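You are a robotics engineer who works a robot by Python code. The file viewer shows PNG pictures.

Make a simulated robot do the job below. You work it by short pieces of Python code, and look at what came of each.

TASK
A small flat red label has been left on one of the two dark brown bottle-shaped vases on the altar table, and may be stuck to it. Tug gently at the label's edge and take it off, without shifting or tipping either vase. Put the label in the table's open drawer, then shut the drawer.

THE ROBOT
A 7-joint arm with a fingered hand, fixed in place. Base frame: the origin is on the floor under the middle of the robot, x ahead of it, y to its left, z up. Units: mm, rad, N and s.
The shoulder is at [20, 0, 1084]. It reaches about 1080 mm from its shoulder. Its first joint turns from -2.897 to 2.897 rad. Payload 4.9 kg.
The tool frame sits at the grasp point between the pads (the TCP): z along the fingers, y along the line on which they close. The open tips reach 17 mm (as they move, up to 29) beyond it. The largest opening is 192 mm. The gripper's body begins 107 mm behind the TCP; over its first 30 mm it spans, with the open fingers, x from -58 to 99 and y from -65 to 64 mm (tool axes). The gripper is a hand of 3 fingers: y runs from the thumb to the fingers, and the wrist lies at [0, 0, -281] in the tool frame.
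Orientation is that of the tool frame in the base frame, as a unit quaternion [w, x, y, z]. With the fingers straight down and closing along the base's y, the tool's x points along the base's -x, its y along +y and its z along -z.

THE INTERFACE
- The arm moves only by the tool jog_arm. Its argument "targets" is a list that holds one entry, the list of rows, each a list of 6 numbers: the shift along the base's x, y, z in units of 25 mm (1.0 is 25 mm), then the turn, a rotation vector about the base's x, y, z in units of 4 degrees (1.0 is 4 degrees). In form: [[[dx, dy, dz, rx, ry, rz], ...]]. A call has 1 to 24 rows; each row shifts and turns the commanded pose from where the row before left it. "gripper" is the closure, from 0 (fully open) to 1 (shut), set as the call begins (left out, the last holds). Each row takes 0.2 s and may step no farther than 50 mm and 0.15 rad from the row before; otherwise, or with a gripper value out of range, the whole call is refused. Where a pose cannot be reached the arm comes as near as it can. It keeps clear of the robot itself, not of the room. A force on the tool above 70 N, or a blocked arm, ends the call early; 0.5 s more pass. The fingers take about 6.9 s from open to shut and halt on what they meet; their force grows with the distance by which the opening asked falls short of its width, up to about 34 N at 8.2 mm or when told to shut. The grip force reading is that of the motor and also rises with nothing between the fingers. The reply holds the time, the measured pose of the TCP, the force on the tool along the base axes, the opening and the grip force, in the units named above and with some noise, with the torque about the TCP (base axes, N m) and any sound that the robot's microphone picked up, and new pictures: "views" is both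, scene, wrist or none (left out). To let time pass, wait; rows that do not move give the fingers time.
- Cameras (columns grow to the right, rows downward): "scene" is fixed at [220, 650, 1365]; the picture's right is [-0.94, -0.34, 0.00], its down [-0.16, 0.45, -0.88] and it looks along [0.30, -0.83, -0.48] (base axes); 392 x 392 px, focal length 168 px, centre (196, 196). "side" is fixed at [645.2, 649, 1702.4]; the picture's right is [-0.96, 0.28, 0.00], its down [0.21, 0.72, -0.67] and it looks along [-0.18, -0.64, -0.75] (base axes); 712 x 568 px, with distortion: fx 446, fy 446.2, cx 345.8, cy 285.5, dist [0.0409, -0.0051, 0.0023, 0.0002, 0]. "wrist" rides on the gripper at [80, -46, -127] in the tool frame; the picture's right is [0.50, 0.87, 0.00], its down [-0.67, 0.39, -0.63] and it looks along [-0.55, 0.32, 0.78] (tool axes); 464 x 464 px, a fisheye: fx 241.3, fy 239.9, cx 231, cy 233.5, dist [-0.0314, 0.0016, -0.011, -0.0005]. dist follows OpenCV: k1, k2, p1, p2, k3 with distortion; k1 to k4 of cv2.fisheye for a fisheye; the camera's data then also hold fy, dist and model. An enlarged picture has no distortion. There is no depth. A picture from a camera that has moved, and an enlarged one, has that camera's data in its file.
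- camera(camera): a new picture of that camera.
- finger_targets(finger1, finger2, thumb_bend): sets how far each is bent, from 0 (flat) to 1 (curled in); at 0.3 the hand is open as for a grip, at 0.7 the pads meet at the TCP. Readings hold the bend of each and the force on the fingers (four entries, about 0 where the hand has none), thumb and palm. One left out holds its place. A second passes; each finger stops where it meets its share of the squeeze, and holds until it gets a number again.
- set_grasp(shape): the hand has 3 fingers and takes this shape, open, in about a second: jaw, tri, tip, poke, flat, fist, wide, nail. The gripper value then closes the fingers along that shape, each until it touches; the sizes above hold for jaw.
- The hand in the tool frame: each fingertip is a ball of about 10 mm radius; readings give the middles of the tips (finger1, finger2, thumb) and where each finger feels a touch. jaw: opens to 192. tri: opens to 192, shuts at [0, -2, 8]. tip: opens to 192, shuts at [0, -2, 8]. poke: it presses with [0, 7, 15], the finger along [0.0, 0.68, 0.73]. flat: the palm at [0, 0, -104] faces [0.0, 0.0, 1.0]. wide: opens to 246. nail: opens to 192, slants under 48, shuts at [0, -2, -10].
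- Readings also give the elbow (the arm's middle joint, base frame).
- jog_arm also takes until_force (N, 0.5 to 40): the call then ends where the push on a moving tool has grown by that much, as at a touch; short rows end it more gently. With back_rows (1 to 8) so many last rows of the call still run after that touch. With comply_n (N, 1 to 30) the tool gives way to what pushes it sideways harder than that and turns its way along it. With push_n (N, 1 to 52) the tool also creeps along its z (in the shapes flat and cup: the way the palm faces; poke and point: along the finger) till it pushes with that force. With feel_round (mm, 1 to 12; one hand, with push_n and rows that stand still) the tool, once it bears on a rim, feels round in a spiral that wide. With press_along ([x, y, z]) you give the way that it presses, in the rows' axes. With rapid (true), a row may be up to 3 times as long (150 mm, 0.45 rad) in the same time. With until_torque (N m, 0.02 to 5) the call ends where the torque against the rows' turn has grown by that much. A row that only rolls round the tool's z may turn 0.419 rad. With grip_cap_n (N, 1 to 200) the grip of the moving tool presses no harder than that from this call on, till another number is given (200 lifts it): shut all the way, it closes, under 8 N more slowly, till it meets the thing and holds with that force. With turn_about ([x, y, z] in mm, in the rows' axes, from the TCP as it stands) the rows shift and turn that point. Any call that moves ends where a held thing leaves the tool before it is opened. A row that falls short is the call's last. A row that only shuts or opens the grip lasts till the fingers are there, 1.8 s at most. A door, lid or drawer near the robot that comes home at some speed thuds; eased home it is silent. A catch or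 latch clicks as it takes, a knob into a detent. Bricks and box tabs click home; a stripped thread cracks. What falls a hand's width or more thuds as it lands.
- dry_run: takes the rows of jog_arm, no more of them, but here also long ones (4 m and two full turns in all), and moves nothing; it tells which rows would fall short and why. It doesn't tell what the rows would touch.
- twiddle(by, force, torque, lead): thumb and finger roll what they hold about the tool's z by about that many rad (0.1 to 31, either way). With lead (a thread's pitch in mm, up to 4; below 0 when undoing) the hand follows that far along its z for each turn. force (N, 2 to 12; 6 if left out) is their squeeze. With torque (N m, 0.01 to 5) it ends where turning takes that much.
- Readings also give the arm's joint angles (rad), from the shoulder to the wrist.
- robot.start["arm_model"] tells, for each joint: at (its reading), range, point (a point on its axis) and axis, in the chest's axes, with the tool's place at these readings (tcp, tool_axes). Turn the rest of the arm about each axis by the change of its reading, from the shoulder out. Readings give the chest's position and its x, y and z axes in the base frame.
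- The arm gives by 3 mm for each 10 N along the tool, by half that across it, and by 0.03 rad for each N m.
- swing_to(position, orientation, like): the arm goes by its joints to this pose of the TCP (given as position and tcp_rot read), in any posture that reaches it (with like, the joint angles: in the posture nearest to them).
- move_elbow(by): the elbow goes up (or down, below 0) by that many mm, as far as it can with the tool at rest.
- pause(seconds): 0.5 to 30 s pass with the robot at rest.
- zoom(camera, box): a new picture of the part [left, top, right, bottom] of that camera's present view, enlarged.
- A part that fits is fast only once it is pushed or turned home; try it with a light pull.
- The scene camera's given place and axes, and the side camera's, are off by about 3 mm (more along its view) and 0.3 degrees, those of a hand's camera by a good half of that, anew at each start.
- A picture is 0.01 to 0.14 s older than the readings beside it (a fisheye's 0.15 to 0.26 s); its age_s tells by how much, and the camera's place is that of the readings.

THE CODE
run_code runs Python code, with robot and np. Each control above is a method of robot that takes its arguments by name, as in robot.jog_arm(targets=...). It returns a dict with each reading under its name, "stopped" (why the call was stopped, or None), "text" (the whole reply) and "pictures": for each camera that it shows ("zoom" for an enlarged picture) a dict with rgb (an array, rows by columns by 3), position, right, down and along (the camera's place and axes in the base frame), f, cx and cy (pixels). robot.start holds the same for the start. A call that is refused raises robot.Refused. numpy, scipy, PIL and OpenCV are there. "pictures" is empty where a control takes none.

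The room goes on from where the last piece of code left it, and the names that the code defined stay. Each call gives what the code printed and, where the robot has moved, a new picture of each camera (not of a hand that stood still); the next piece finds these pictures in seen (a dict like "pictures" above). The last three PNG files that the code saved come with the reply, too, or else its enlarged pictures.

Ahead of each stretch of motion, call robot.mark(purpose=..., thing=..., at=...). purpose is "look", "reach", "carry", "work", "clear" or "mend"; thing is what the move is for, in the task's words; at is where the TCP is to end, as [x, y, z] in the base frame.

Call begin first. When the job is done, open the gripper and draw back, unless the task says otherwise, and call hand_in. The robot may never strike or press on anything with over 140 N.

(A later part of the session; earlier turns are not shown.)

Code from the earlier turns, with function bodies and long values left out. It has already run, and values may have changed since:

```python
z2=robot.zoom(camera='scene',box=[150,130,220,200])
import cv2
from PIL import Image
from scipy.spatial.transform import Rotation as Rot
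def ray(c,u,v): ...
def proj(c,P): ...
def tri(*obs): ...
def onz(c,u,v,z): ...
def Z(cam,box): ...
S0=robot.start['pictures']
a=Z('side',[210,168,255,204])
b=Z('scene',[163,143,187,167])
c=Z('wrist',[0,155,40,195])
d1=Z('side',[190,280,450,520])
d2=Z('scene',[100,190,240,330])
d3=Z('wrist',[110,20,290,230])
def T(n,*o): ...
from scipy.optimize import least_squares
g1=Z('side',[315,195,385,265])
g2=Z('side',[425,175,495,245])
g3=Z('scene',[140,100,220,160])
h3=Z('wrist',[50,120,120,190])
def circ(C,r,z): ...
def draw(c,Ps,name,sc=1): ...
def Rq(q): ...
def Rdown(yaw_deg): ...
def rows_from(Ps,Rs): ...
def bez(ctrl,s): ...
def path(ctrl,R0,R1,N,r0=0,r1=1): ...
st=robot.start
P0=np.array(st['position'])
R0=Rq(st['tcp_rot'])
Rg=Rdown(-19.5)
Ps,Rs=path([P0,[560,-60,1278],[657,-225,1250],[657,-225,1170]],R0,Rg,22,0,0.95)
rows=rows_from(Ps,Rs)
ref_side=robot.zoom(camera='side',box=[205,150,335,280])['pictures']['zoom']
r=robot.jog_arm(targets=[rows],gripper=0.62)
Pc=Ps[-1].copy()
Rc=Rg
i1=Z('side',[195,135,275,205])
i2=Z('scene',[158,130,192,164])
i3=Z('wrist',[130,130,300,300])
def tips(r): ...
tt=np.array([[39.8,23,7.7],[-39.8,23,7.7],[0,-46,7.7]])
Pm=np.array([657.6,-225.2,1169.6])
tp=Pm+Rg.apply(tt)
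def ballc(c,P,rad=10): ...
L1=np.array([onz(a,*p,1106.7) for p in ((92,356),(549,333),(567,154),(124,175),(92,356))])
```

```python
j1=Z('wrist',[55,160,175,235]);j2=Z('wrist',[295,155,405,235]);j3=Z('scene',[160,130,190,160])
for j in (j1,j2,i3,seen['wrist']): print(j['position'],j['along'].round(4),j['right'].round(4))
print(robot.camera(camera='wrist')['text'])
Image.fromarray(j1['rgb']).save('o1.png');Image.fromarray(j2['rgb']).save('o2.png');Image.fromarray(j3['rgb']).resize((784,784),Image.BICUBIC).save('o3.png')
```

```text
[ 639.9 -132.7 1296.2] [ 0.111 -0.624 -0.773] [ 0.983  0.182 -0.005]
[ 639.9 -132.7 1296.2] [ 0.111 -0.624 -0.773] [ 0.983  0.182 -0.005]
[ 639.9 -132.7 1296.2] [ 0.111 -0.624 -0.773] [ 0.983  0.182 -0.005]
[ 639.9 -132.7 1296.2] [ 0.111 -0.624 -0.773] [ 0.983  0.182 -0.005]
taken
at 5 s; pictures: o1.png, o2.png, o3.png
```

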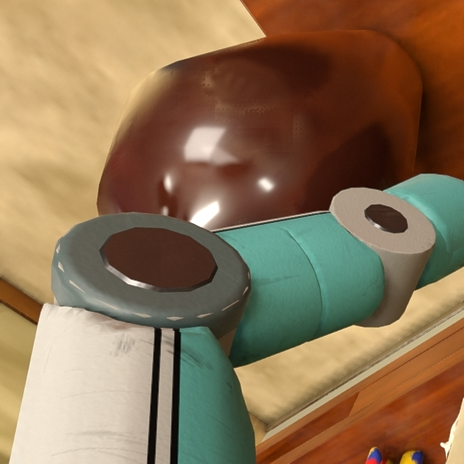

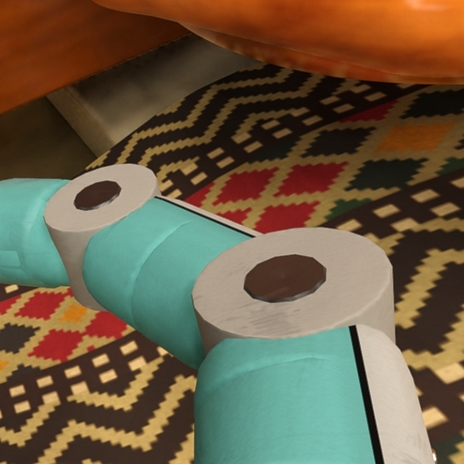

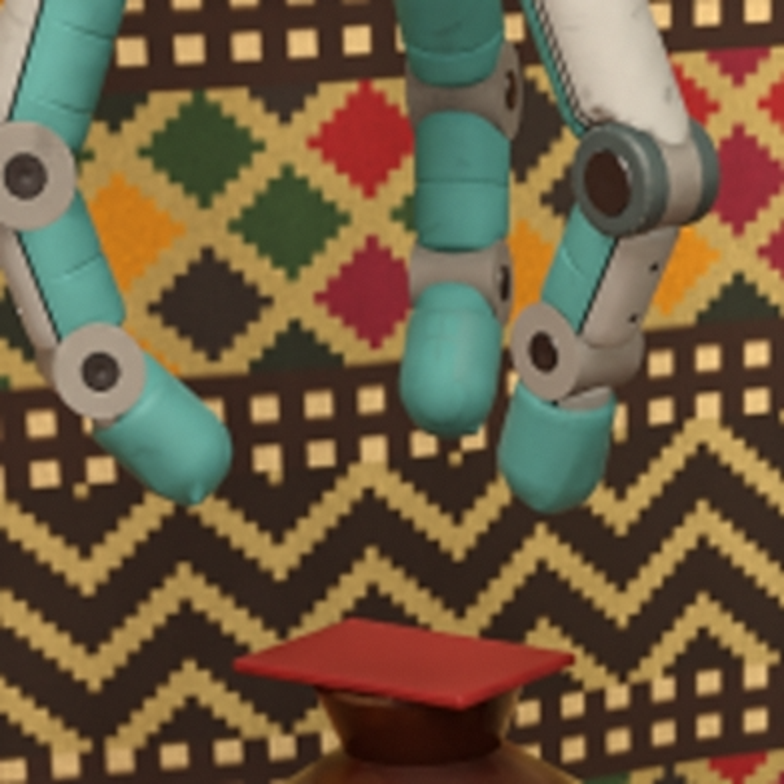

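```python
r1=r
E={'f1':np.array([.866,.5,0]),'f2':np.array([-.866,.5,0]),'th':np.array([0,-1.,0])}
# state, cam, pic, finger, joint, lateral, u, v
H=[(1,'side',i1,'f1','d',(.5,-.866),146,318),(1,'side',i1,'f1','m',(.5,-.866),76,201),(1,'side',i1,'th','d',(1,0),498,197),(1,'side',i1,'th','m',(1,0),560,76),
(1,'scene',j3,'f1','d',(.5,-.866),49.5,185.5),(1,'scene',j3,'f1','m',(.5,-.866),12,87.5),(1,'scene',j3,'th','d',(1,0),271,175),(1,'scene',j3,'th','m',(1,0),303,90.5),(1,'scene',j3,'f2','d',(-.5,-.866),252.5,142),(1,'scene',j3,'f2','m',(-.5,-.866),256,45),
(1,'wrist',j1,'th','d',(1,0),386,216.5),(1,'wrist',j1,'th','m',(1,0),160,256),(1,'wrist',j2,'f1','d',(.5,-.866),97,194.5),(1,'wrist',j2,'f1','m',(.5,-.866),285,277),
(0,'side',g1,'f2','d',(.5,.866),323,346),(0,'side',g1,'f2','m',(.5,.866),389,125),(0,'side',g2,'f1','d',(-.5,.866),329,335),(0,'side',g2,'f1','m',(-.5,.866),287,144),
(0,'scene',g3,'f2','d',(.5,.866),43,210),(0,'scene',g3,'f2','m',(.5,.866),58,136),(0,'scene',g3,'f1','d',(-.5,.866),310,222),(0,'scene',g3,'f1','m',(-.5,.866),291,141),(0,'wrist',h3,'th','d',(1,0),248,258)]
LC=[(0,'side',a,[(92,356),(549,333),(567,154),(124,175)]),(0,'scene',b,[(99,202),(240,223),(309,197),(173,175)]),(0,'wrist',c,[(186,321),(186,208),(22,125),(41,256)]),(1,'wrist',i3,[(396,164),(229,99),(192,204),(345,254)])]
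# hand poses that the wrist pictures' data imply
camT=np.array([80,-46,-127.])
Rct=Rot.from_matrix(np.array([[.5,.866,0],[-.6705,.3871,-.633],[-.548,.3165,.774]]).T)
def handpose(cw):
    Rw=Rot.from_matrix(np.c_[cw['right'],cw['down'],cw['along']])*Rct.inv()
    return cw['position']-Rw.apply(camT),Rw
HP={0:(np.array(st['position']),Rq(st['tcp_rot'])),1:(np.array(r1['position']),Rq(r1['tcp_rot']))}
for s,cw in ((0,c),(1,i3)):
    print(HP[s][1].inv().apply(cw['position']-HP[s][0]),HP[s][1].inv().apply(cw['along']),HP[s][1].inv().apply(cw['right']))
def adj(cm,dp,dr,piv=None):
    q=dict(cm);Rr=Rot.from_rotvec(dr)
    q['position']=(cm['position'] if piv is None else piv+Rr.apply(cm['position']-piv))+dp
    for k in ('right','down','along'): q[k]=Rr.apply(cm[k])
    return q
def getcam(x,s,cam,pic):
    if cam=='side': return adj(pic,x[0:3],x[3:6])
    if cam=='scene': return adj(pic,x[6:9],x[9:12])
    R=HP[s][1];q=adj(pic,R.apply(x[12:15]),R.apply(x[15:18]))
    return adj(q,x[18+6*s:21+6*s],x[21+6*s:24+6*s],HP[s][0])
def lab(p):
    u=np.array([np.cos(p[3]),np.sin(p[3]),0]);w=np.array([-u[1],u[0],0])
    return np.array([p[:3]+i*u*p[4]/2+j*w*p[5]/2 for i,j in ((1,1),(-1,1),(-1,-1),(1,-1))])
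def res(x):
    o=[x[0:3]/3.5,x[3:6]/.005,x[6:9]/3.5,x[9:12]/.005,x[12:15]/1.8,x[15:18]/.003,x[18:21]/.5,x[21:24]/.002,x[24:27]/.5,x[27:30]/.002]
    g=x[36:]
    for s,cam,pic,f,j,l,u,v in H:
        k=4*s+(0 if j=='d' else 2);h=g[8] if j=='d' else (g[10] if f=='th' else g[9])
        pt=E[f]*g[k]+np.array([l[0]*h,l[1]*h,g[k+1]])
        P=HP[s][0]+x[18+6*s:21+6*s]+(Rot.from_rotvec(x[21+6*s:24+6*s])*HP[s][1]).apply(pt)
        oo,d=ray(getcam(x,s,cam,pic),u,v);o.append(np.cross(P-oo,d)/.35)
    for s,cam,pic,uv in LC:
        q=getcam(x,s,cam,pic)
        for P,p in zip(lab(x[30:36]),uv):
            oo,d=ray(q,*p);o.append(np.cross(P-oo,d)/.35)
    return np.concatenate(o)
x0=np.r_[np.zeros(30),662,-235,1105,-.2,64,43,105,-15,95,-50,62,-10,78,-50,13,14,16]
sol=least_squares(res,x0,x_scale='jac');X=sol.x
print(np.abs(sol.fun).max(),np.sqrt((sol.fun[30:]**2).mean()))
print(X[:30].reshape(5,6));print('label',X[30:36],np.degrees(X[33]));print(X[36:])
print('sd',np.sqrt(np.diag(np.linalg.inv(sol.jac.T@sol.jac)))[30:36])
print('hand',HP[1][0]+X[24:27],(Rot.from_rotvec(X[27:30])*HP[1][1]).as_matrix())
```

```text
[  78.8    -46.588 -127.987] [-0.548  0.315  0.775] [0.5   0.866 0.001]
[  80.669  -48.277 -127.226] [-0.547  0.315  0.775] [0.502 0.865 0.002]
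8.595742268310005 2.7048526243038955
[[ 0.093 -0.334  1.92  -0.004 -0.002 -0.001]
 [ 2.146  0.165  0.499  0.    -0.009 -0.007]
 [ 0.003  0.401  0.717 -0.001 -0.001  0.005]
 [ 0.57   0.028 -0.81   0.001 -0.002  0.002]
 [-0.616 -0.025  0.761  0.005  0.006  0.004]]
label [ 661.211 -234.678 1109.865   -0.201   63.126   43.101] -11.512157250724902
[101.171 -19.542  87.605 -58.492  60.905 -13.821  77.057 -51.524  11.456
  13.118  11.212]
sd [0.55  0.64  1.724 0.004 0.251 0.255]
hand [ 657.384 -225.425 1170.061] [[ 0.333  0.943 -0.008]
 [ 0.943 -0.333  0.001]
 [-0.002 -0.008 -1.   ]]
at 5 s; pictures: none, as the robot has not moved
```

```python
H=H[:23]+[(0,'scene',g3,'th','d',(1,0),281,186)]
def res(x):
    o=[x[0:3]/3.5,x[3:6]/.005,x[6:9]/3.5,x[9:12]/.005,x[12:15]/1.8,x[15:18]/.003,x[18:21]/.5,x[21:24]/.002,x[24:27]/.5,x[27:30]/.002,x[-6:]/.7]
    for s,cam,pic,f,j,l,u,v in H:
        g=x[46:56] if f=='th' else x[36:46]
        k=4*s+(0 if j=='d' else 2);h=g[8] if j=='d' else g[9]
        pt=E[f]*g[k]+np.array([l[0]*h,l[1]*h,g[k+1]])
        P=HP[s][0]+x[18+6*s:21+6*s]+(Rot.from_rotvec(x[21+6*s:24+6*s])*HP[s][1]).apply(pt)
        oo,d=ray(getcam(x,s,cam,pic),u,v)
        if cam=='wrist': oo=oo+x[56+3*s:59+3*s]
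        o.append(np.cross(P-oo,d)/.35)
    for s,cam,pic,uv in LC:
        q=getcam(x,s,cam,pic)
        for P,p in zip(lab(x[30:36]),uv):
            oo,d=ray(q,*p)
            if cam=='wrist': oo=oo+x[56+3*s:59+3*s]
            o.append(np.cross(P-oo,d)/.35)
    o.append([(x[54]-x[44])/2,(x[55]-x[45])/3,0])
    return np.concatenate(o)
g0=[101,-19,88,-58,61,-14,77,-51,12,13]
sol=least_squares(res,np.r_[np.zeros(30),662,-235,1105,-.2,64,43,g0,g0,np.zeros(6)],x_scale='jac');X=sol.x
print(np.linalg.norm(sol.fun[36:].reshape(-1,3),axis=1)*.35)
print(X[:30].reshape(5,6));print('label',X[30:36],np.degrees(X[33]));print(X[36:46],X[46:56],X[56:])
print('sd',np.sqrt(np.diag(np.linalg.pinv(sol.jac.T@sol.jac)))[30:36])
print('hand',HP[1][0]+X[24:27],(Rot.from_rotvec(X[27:30])*HP[1][1]).as_matrix())
tp=HP[1][0]+X[24:27]+(Rot.from_rotvec(X[27:30])*HP[1][1]).apply(tt)
L1=lab(X[30:36])[[0,1,2,3,0]]
for cam,c_,nm,sc in (('side',i1,'o1.png',1.5),('scene',i2,'o2.png',2.5),('wrist',i3,'o3.png',2)):
    q=getcam(X,1,cam,c_)
    if cam=='wrist': q['position']=q['position']+X[59:62]
    draw(q,[ballc(q,P) for P in tp]+[L1],nm,sc)
```

```text
[0.069 0.091 0.19  0.313 0.19  0.08  0.08  0.197 0.134 0.123 0.207 0.129
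 0.082 0.137 0.109 0.232 0.14  0.165 0.317 0.259 0.403 0.144 0.245 0.137
 0.22  0.444 0.117 0.29  0.362 0.528 0.227 0.341 0.635 0.679 0.134 0.384
 0.296 0.091 0.16  0.479 0.123]
[[ 0.121  0.988  2.773 -0.003 -0.     0.001]
 [-0.03  -0.774  0.959  0.001 -0.005 -0.003]
 [ 0.029  0.336  0.986 -0.     0.    -0.   ]
 [ 0.032 -0.018 -0.186  0.     0.     0.001]
 [-0.033  0.014  0.11   0.001  0.    -0.001]]
label [ 662.397 -235.923 1107.659   -0.198   63.419   43.348] -11.32003849668455
[101.291 -18.159  87.42  -57.163  63.388 -10.379  75.01  -50.411  10.99
  12.17 ] [   101.383    -17.559 -50671.82  -38516.571     57.693    -16.265
     79.139    -51.905     10.339     11.776] [-0.849 -0.001 -0.364 -0.234 -0.812  0.218]
sd [0.797 0.707 1.846 0.004 0.256 0.259]
hand [ 657.967 -225.386 1169.41 ] [[ 0.336  0.942 -0.002]
 [ 0.942 -0.336 -0.003]
 [-0.004 -0.001 -1.   ]]
at 5 s; pictures: o1.png, o2.png, o3.png
```

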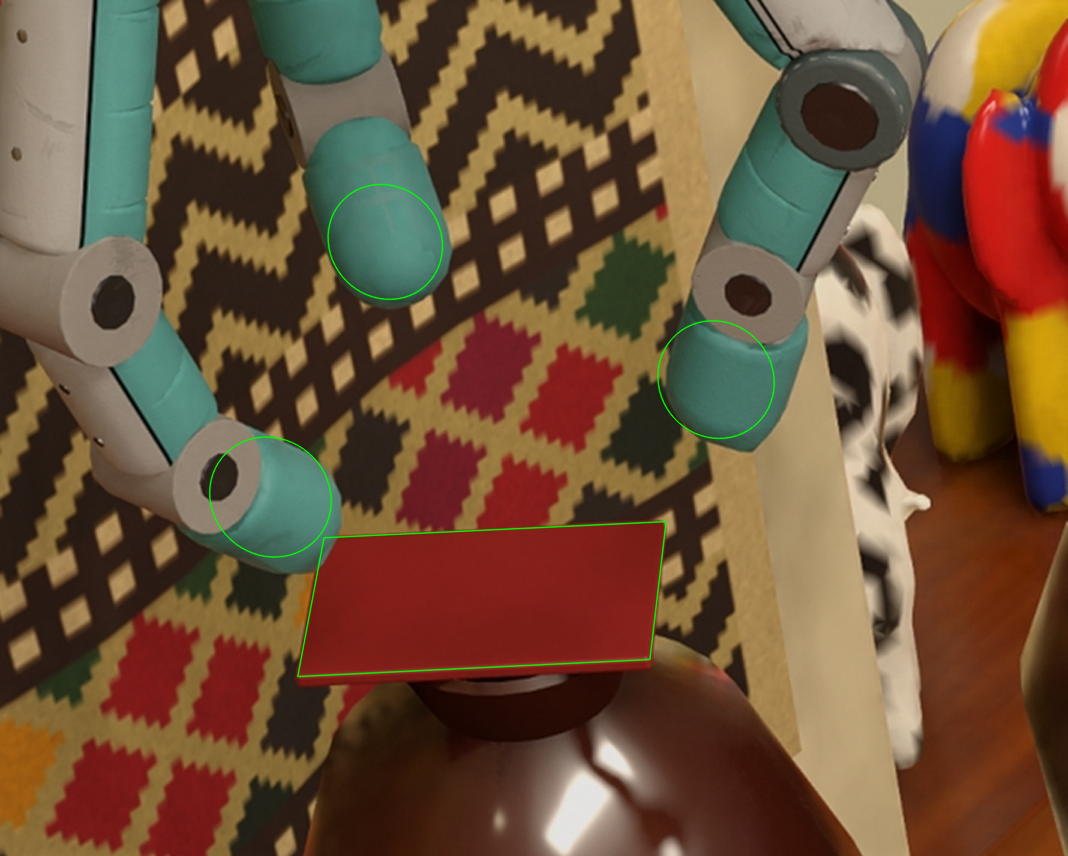

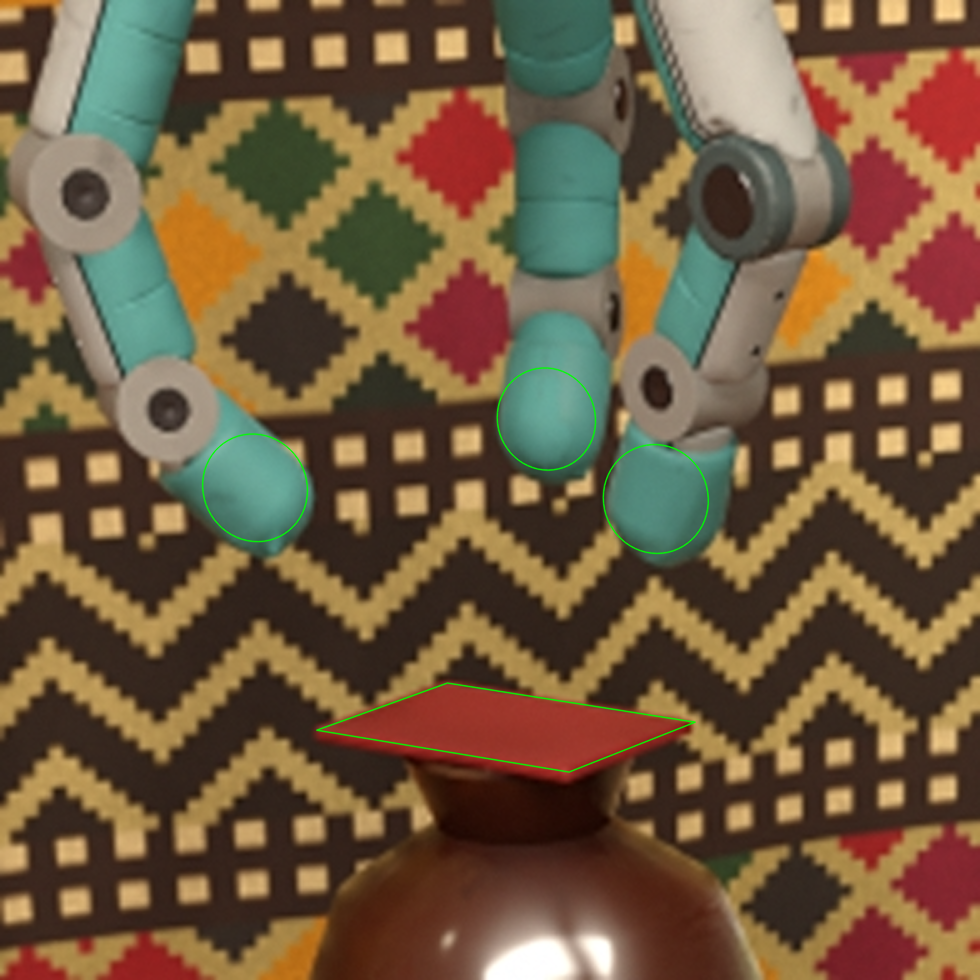

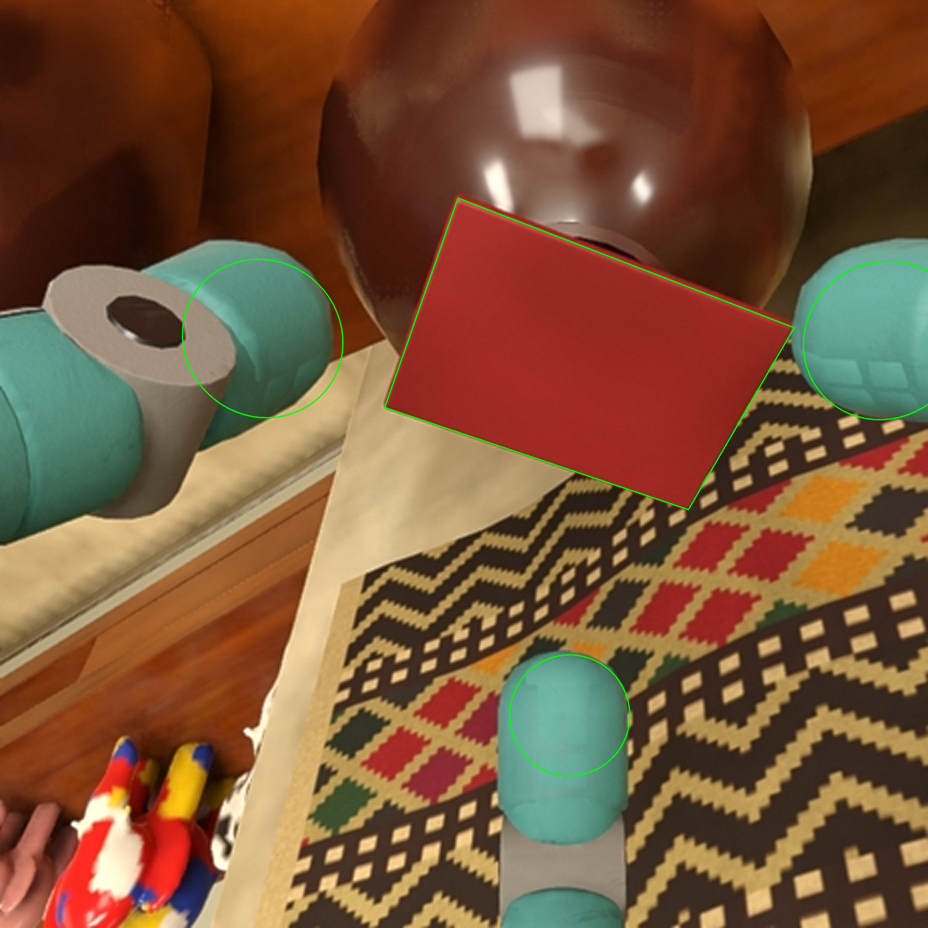

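```python
def go(ctrl,R1=None,N=10,r0=0,r1=1,extra=0,**kw):
    global Pc,Rc
    R1=Rc if R1 is None else R1
    Ps,Rs=path([Pc]+list(ctrl),Rc,R1,N,r0,r1)
    rows=rows_from(Ps,Rs)+[[0]*6]*extra
    r=robot.jog_arm(targets=[rows],**kw)
    if r['stopped']: Pc=np.array(r['position']);Rc=Rq(r['tcp_rot'])
    else: Pc=Ps[-1].copy();Rc=R1
    print(r['text']);return r
G=Pc+[1.1,-7.0,-54.6]
robot.mark(purpose='reach',thing='red label',at=G.round(1).tolist())
r=go([G+[0,0,35],G],N=9,extra=2,gripper=0.66)
i1=Z('side',[203,160,263,208]);i2=Z('scene',[163,142,187,166]);i3=Z('wrist',[155,155,310,290])
Image.fromarray(i1['rgb']).save('o1.png');Image.fromarray(i2['rgb']).resize((784,784),Image.BICUBIC).save('o2.png');Image.fromarray(i3['rgb']).resize((928,928),Image.BICUBIC).save('o3.png')
```

```text
time: 7.1
position: [659.0, -232.1, 1114.1]
tcp_rot: [0.001, 0.817, 0.576, -0.002]
ft_force: [-0.3, -1.0, -0.6]
mean force: [0.13, 0.25, -0.59]
wrist_torque: [0.01, 0.02, 0.0]
gripper_width: 64.8
gripper_force: 0.1
shape: jaw
bend: [0.57, 0.57, 0.57]
finger forces: [0.0, 0.1, 0.0, 0.0, 0.1, 0.1]
fingertips: [[36.6, 21.3, 8.6], [-35.0, 20.9, 8.1], [0.3, -41.5, 8.2]]
joint angles: [0.246, 0.656, 0.047, 0.827, -0.005, 1.613, 0.096]
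elbow: [269.3, -61.2, 1339.9]
joints allow a turn about the tool's z of: [2.793, -2.967]
chest position: [0.6, -0.1, 1083.4]
chest axes: [[1.0, 0.0002, -0.0001], [-0.0002, 1.0, 0.0], [0.0001, 0.0, 1.0]]
at 7 s; pictures: scene, wrist, side, o1.png, o2.png, o3.png
```

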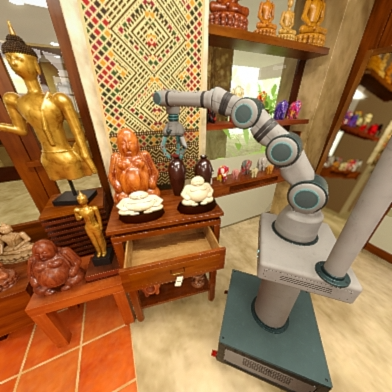

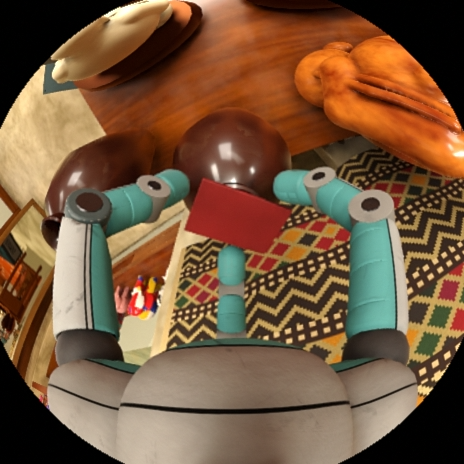

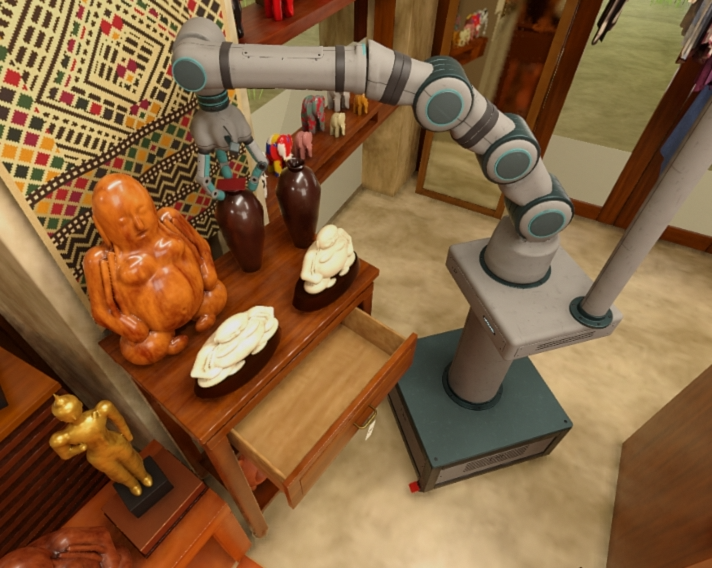

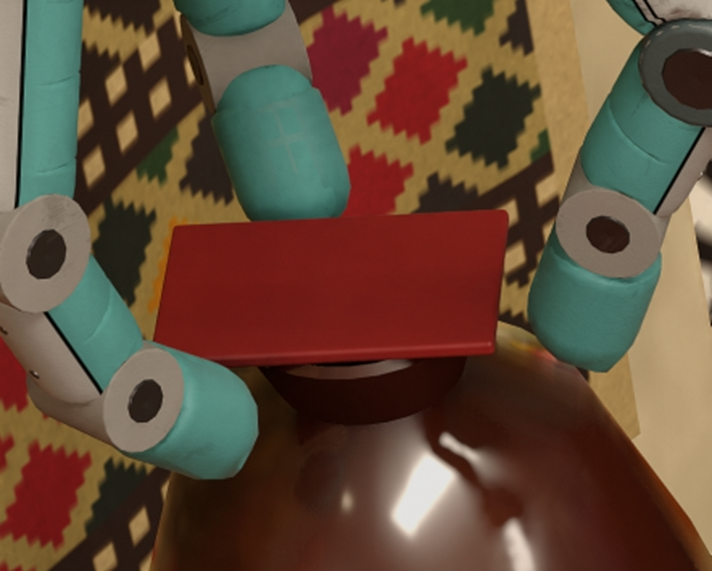

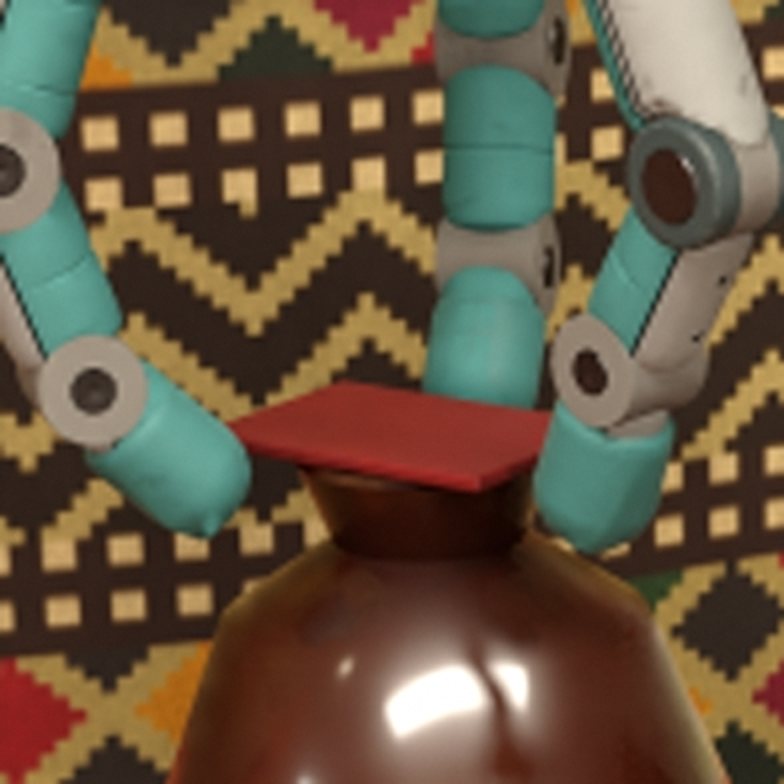

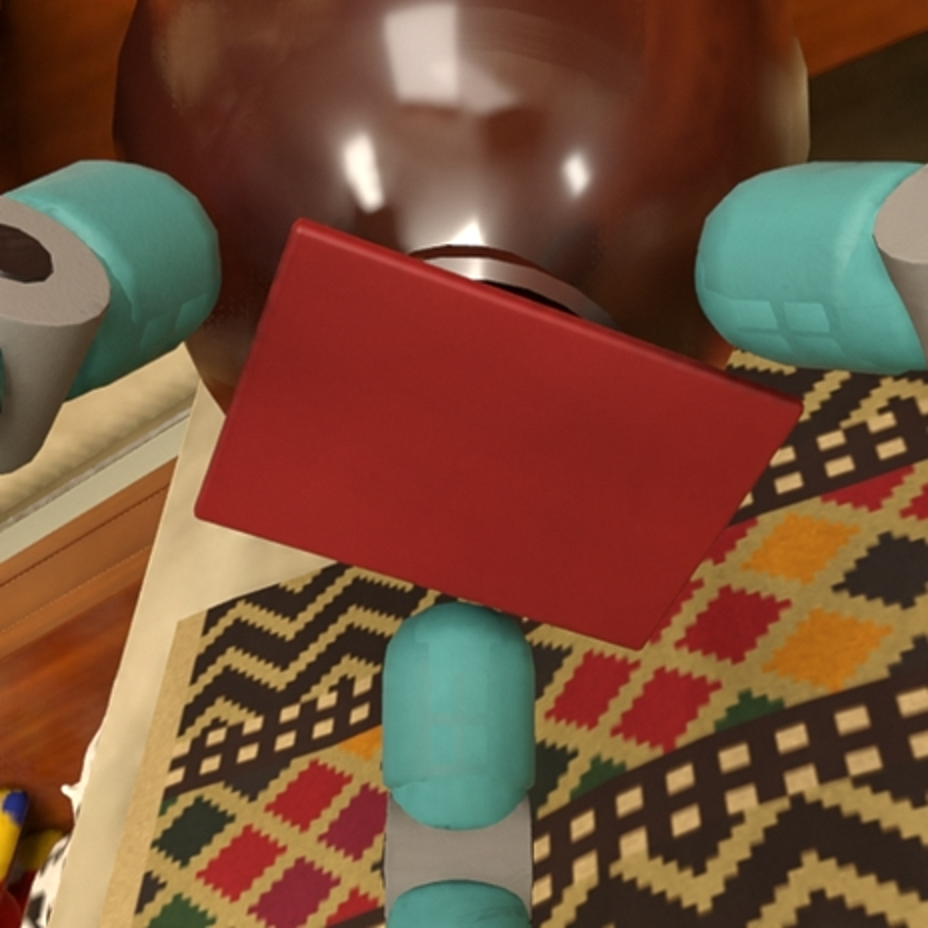

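```python
r2=r
qs=getcam(X,1,'side',i1);qc=getcam(X,1,'scene',i2)
Lp=X[30:36];u_=np.array([np.cos(Lp[3]),np.sin(Lp[3]),0]);w_=np.array([-u_[1],u_[0],0])
def inlab(P): d=P-Lp[:3];return np.array([d@u_,d@w_,d[2]])
Rh=Rot.from_rotvec(X[27:30])*HP[1][1]
for nm,o,l,h in (('f1',((146,401),(46.7,195.5)),(.5,-.866,0),11),('th',((608,235),(295,186.5)),(1,0,0),10.3)):
    P,e=tri((qs,*o[0]),(qc,*o[1]));print(nm,'hub',inlab(P-Rh.apply(np.array(l)*h)),e)
tp=np.array(r['position'])+Rh.apply(np.array([[36.2,20.9,8.2],[-36.2,20.9,8.2],[0,-41.8,8.2]]))
print([inlab(P) for P in tp])
Lr=lab(Lp)[[0,1,2,3,0]]
draw(qs,[ballc(qs,P) for P in tp]+[Lr],'o1.png',1.3);draw(qc,[ballc(qc,P) for P in tp]+[Lr],'o2.png',2);draw(i3,[ballc(i3,P) for P in tp]+[Lr],'o3.png',2)
```

```text
f1 hub [33.588 50.494 16.755] [0.018 0.018]
th hub [-57.921  10.468  22.182] [0.086 0.086]
[array([21.834, 35.838, -1.924]), array([ 11.332, -35.796,  -1.647]), array([-45.454,   9.116,  -1.707])]
at 7 s; pictures: o1.png, o2.png, o3.png
```

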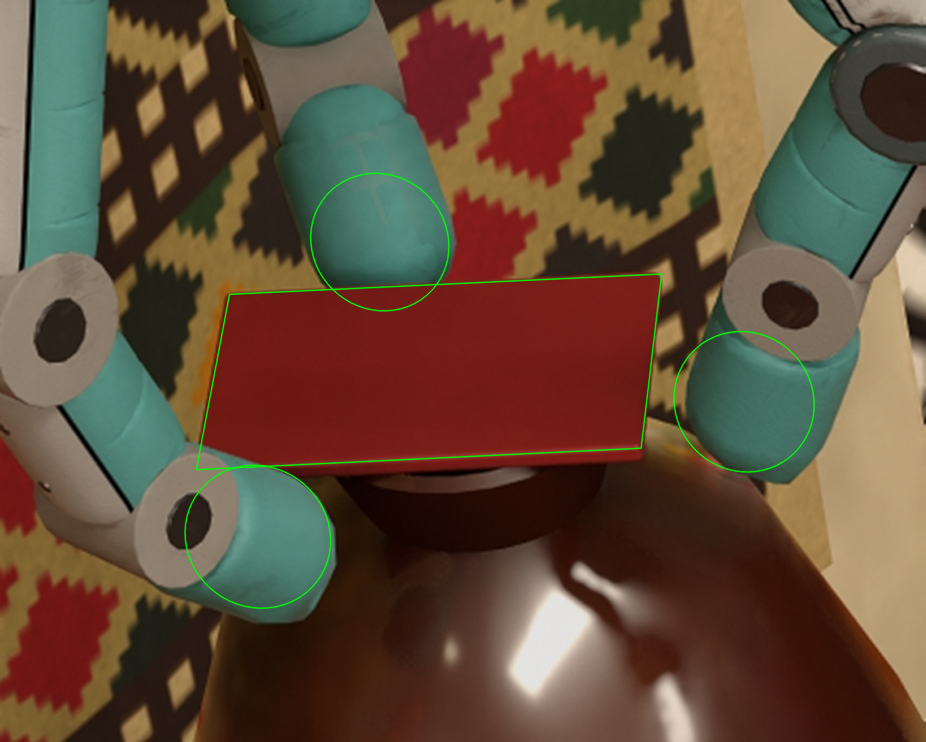

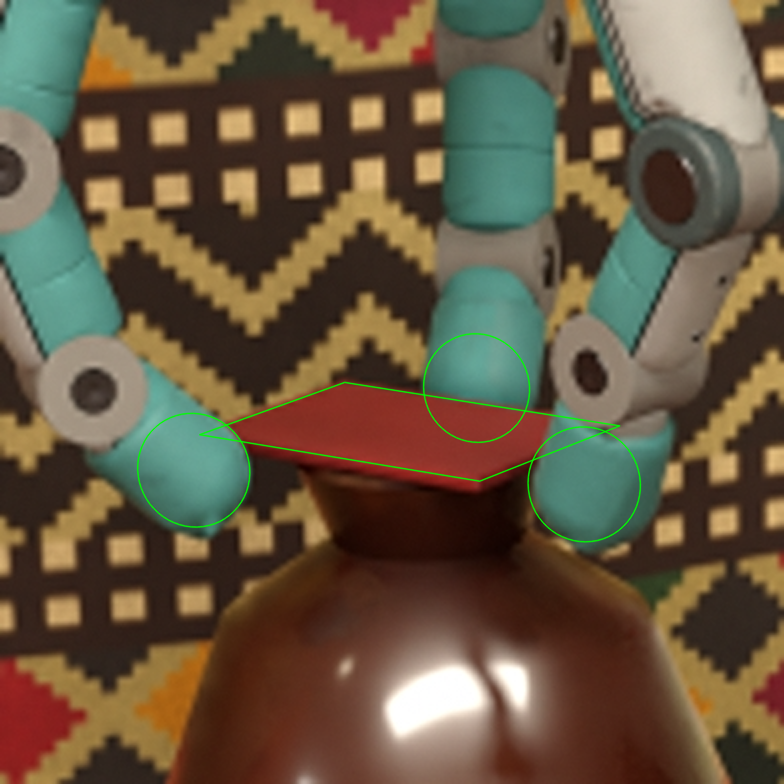

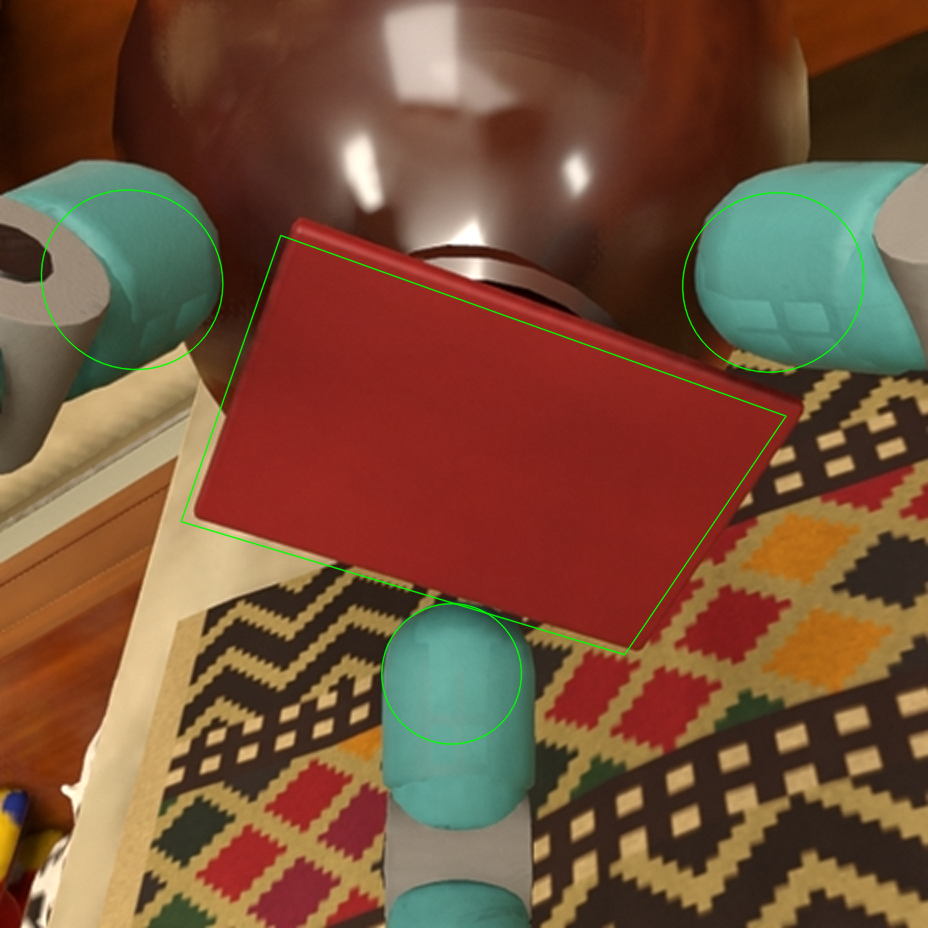

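```python
def looks():
    global i1,i2,i3
    i1=Z('side',[203,160,263,208]);i2=Z('scene',[163,142,187,166]);i3=Z('wrist',[155,155,310,290])
    draw(getcam(X,1,'side',i1),[Lr],'o1.png',1);draw(getcam(X,1,'scene',i2),[Lr],'o2.png',2);draw(i3,[],'o3.png',1.5)
robot.mark(purpose='reach',thing='red label',at=Pc.round(1).tolist())
r=robot.jog_arm(targets=[[[0]*6]*6],gripper=1.0,grip_cap_n=5)
print(r['text']);looks()
```

```text
time: 9.6
position: [659.1, -232.1, 1114.2]
tcp_rot: [0.001, 0.817, 0.576, -0.002]
ft_force: [-0.4, -0.8, 0.4]
mean force: [-0.15, -0.08, 0.26]
wrist_torque: [0.01, -0.05, 0.01]
gripper_width: 46.6
gripper_force: 5.2
shape: jaw
bend: [0.6, 0.6, 0.61]
finger forces: [4.6, 4.8, 0.1, 0.0, 0.7, 0.0]
fingertips: [[29.3, 15.5, 6.9], [-30.2, 15.5, 7.4], [-0.3, -30.1, 7.2]]
touch: [[22.1, 16.2, 6.9], [-22.7, 15.4, 7.1], [-0.2, -23.4, 7.2]]
joint angles: [0.246, 0.656, 0.047, 0.827, -0.005, 1.613, 0.096]
elbow: [269.3, -61.2, 1339.9]
joints allow a turn about the tool's z of: [2.793, -2.967]
chest position: [0.6, -0.1, 1083.4]
chest axes: [[1.0, 0.0002, -0.0001], [-0.0002, 1.0, 0.0], [0.0001, 0.0, 1.0]]
at 10 s; pictures: scene, wrist, side, o1.png, o2.png, o3.png
```

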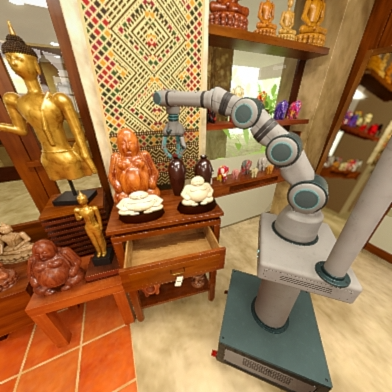

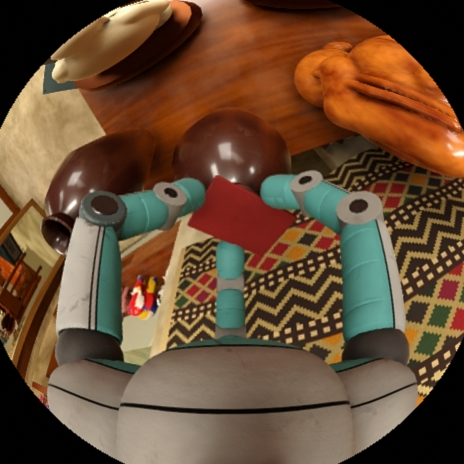

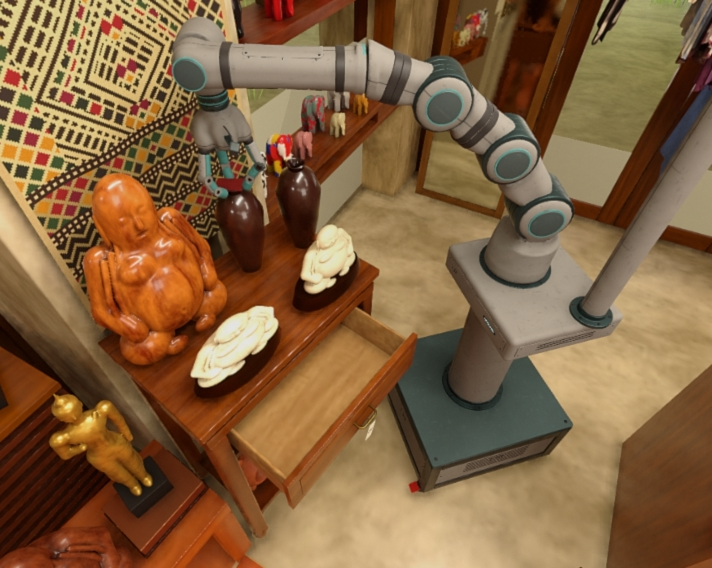

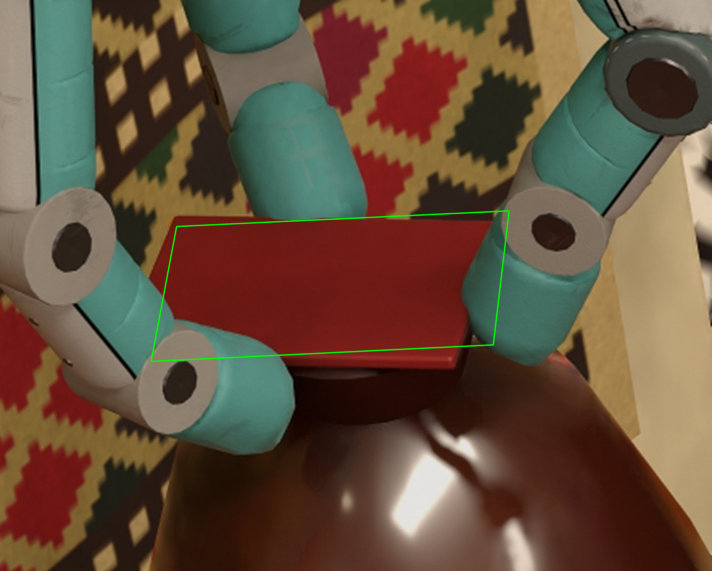

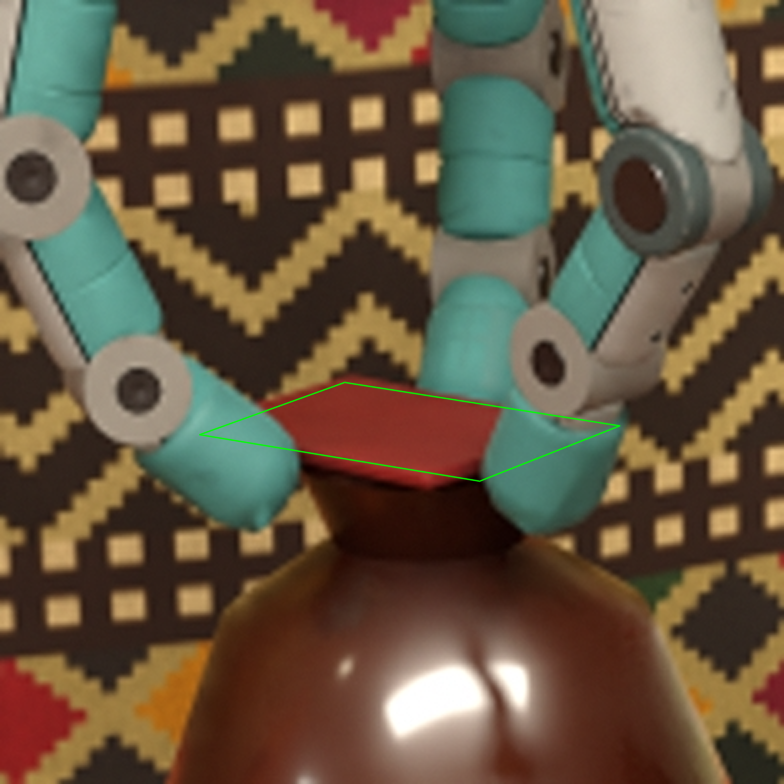

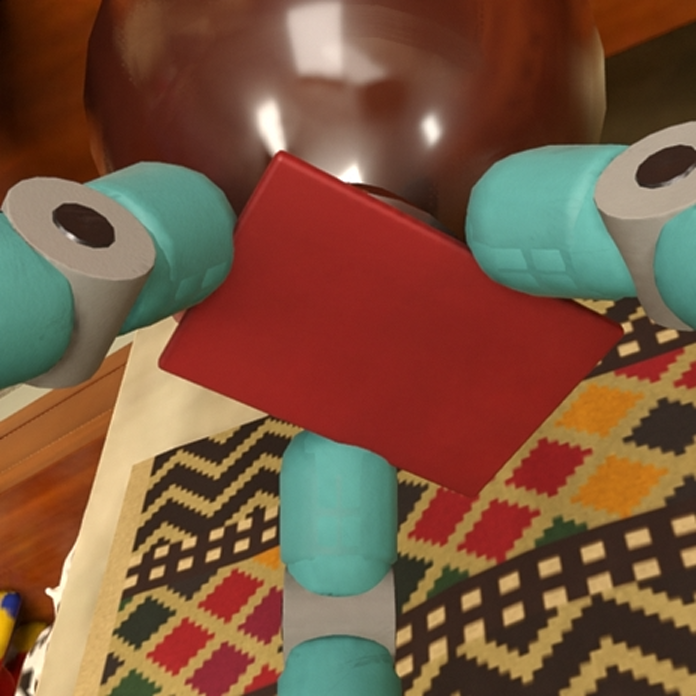

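```python
G=Pc+[0,0,14]
robot.mark(purpose='work',thing='red label',at=G.round(1).tolist())
r=go([G],N=7,until_force=3)
looks()
v=Z('side',[205,150,335,280])
Image.fromarray(np.hstack([ref_side['rgb'],v['rgb'],cv2.absdiff(ref_side['rgb'],v['rgb'])])).save('o1.png')
```

```text
time: 11.3
position: [658.2, -231.2, 1129.0]
tcp_rot: [0.001, 0.817, 0.576, -0.002]
ft_force: [0.1, 0.2, -0.2]
wrist_torque: [0.0, 0.0, 0.0]
gripper_width: 47.3
gripper_force: 5.0
shape: jaw
bend: [0.6, 0.6, 0.61]
finger forces: [4.0, 3.9, 0.0, 0.0, 1.4, 0.0]
fingertips: [[29.3, 15.5, 6.9], [-30.2, 15.5, 7.4], [-0.3, -30.1, 7.2]]
touch: [[21.1, 16.4, 7.0], [-22.2, 15.6, 6.6], [0.1, -20.4, 7.4]]
joint angles: [0.246, 0.675, 0.028, 0.791, -0.005, 1.649, 0.094]
elbow: [270.8, -60.9, 1336.4]
joints allow a turn about the tool's z of: [2.793, -2.967]
chest position: [0.6, -0.1, 1083.4]
chest axes: [[1.0, 0.0002, -0.0001], [-0.0002, 1.0, 0.0], [0.0001, 0.0, 1.0]]
at 11 s; pictures: scene, wrist, side, o2.png, o3.png
```

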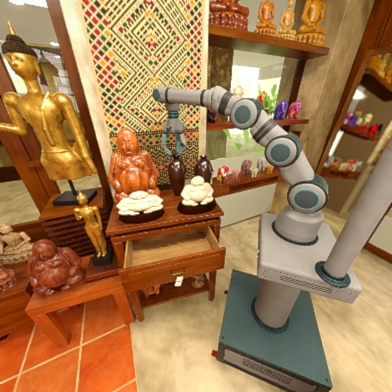

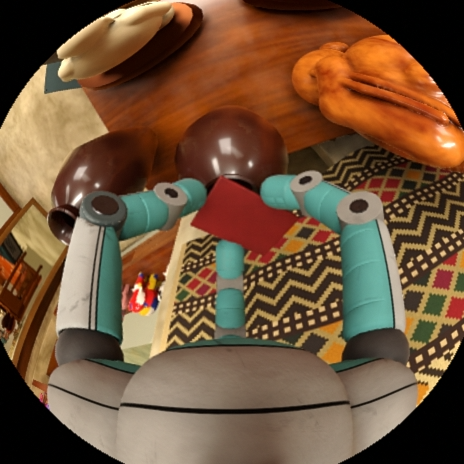

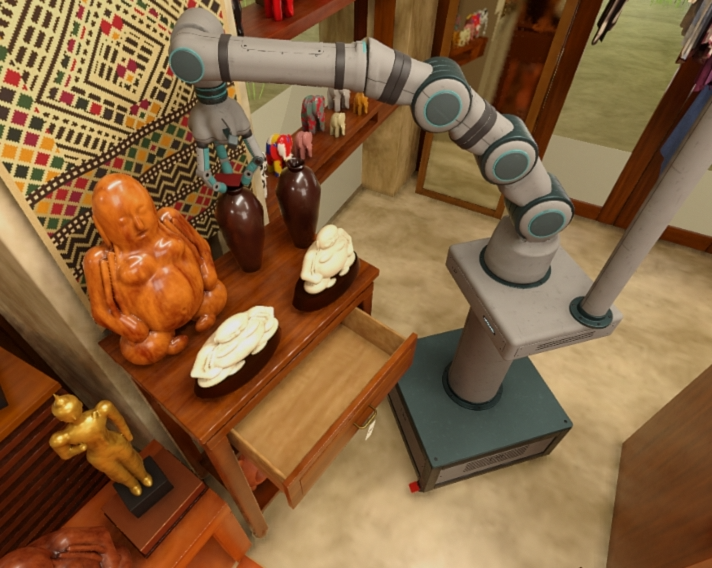

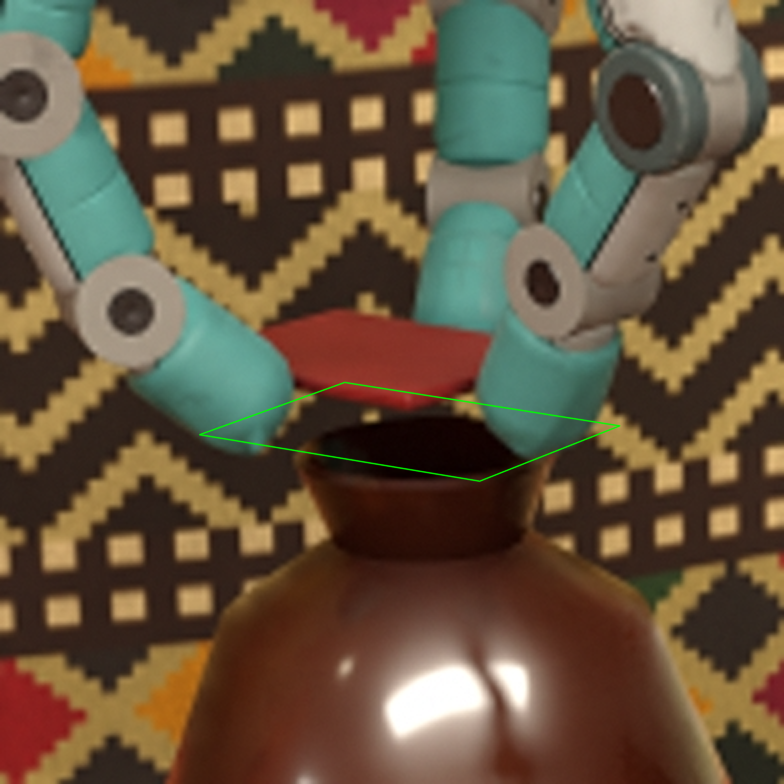

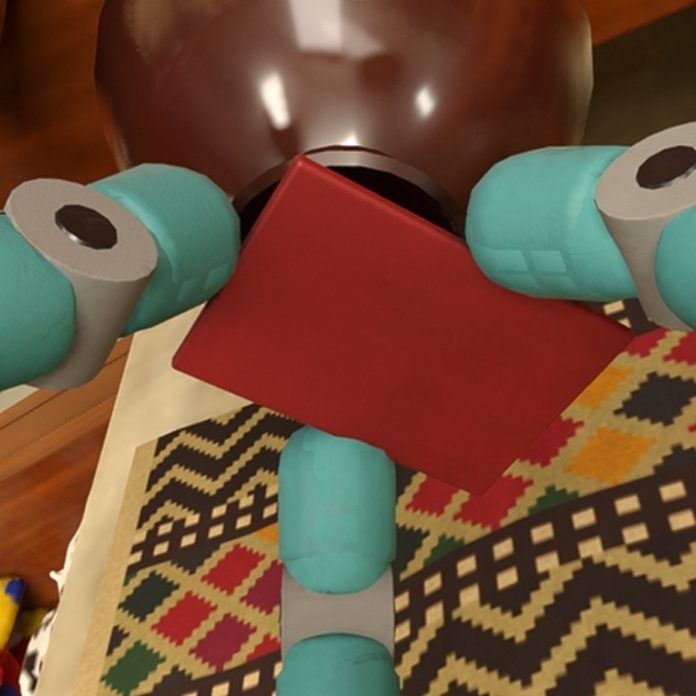

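```python
Image.fromarray(cv2.absdiff(ref_side['rgb'],v['rgb'])).save('diff.png')
D1=getcam(X,0,'side',d1);D2=getcam(X,0,'scene',d2);D3=getcam(X,0,'wrist',d3)
pts={}
pts['fR']=T('front top right outer',(D1,590,133),(D2,353,164),(D3,303,153))
pts['fL']=T('front top left outer',(D1,277,493),(D2,52,230),(D3,320,425))
pts['iR']=T('front top right inner',(D1,579,126),(D2,349,159),(D3,293,154))
pts['iL']=T('front top left inner',(D1,267,485),(D2,52,222))
pts['tL']=T('table top FL',(D1,75,386),(D2,17,121))
pts['tR']=T('table top FR',(D2,346,65),(D3,157,86),(getcam(X,0,'side',S0['side']),379,269))
pts['h']=T('handle mid',(D1,474,337),(D2,218,234),(D3,327,317))
pts['bL']=T('front bottom left',(D1,292,546),(D2,70,288))
d=(pts['fL']-pts['fR'])+(pts['tL']-pts['tR']);ang=np.arctan2(d[1],d[0]);print(np.degrees(ang))
t=np.array([np.cos(ang),np.sin(ang),0]);n=np.array([-t[1],t[0],0])
def tn(P): return np.array([P@t,P@n,P[2]])
def fromtn(a_,b_,z): return a_*t+b_*n+np.array([0,0,z])
for k,P in pts.items(): print(k,tn(P))
print('now',tn(Pc),'white tall',tn(np.array([474,-90,1055])),'white low',tn(np.array([714,77,1000])),'orange sh',tn(np.array([792,-126,1143])))
k1=Z('side',[320,290,430,378]);k2=Z('scene',[185,215,235,265]);k3=Z('scene',[100,225,155,280])
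Image.fromarray(k1['rgb']).save('o1.png');Image.fromarray(np.hstack([k3['rgb'],k2['rgb']])).resize((1568,784),Image.BICUBIC).save('o2.png')
```

```text
front top right outer [282.8  50.9 763.3] [0.2 0.1 0.2]
front top left outer [676.9 322.6 760.7] [1.  1.3 0.8]
front top right inner [291.   38.3 761.1] [1.  1.2 0.3]
front top left inner [682.5 316.2 767.6] [0.1 0.1]
table top FL [816.1 222.8 846. ] [0.8 0.8]
table top FR [ 333.4 -121.1  847.2] [3.1 1.3 3.5]
handle mid [463.6 211.8 705.9] [0.4 0.6 0.3]
front bottom left [675.9 327.1 626.6] [0.3 0.3]
35.07746189111514
fR [ 260.699 -120.915  763.273]
fL [ 739.354 -125.003  760.726]
iR [ 260.188 -135.886  761.124]
iL [ 740.235 -133.479  767.619]
tL [ 795.879 -286.661  846.04 ]
tR [ 203.278 -290.749  847.168]
h [501.152 -93.125 705.948]
bL [ 741.09  -120.757  626.635]
now [ 405.247 -568.062 1129.4  ] white tall [ 336.189 -346.054 1055.   ] white low [ 628.571 -347.309 1000.   ] orange sh [ 575.744 -558.265 1143.   ]
at 11 s; pictures: diff.png, o1.png, o2.png
```

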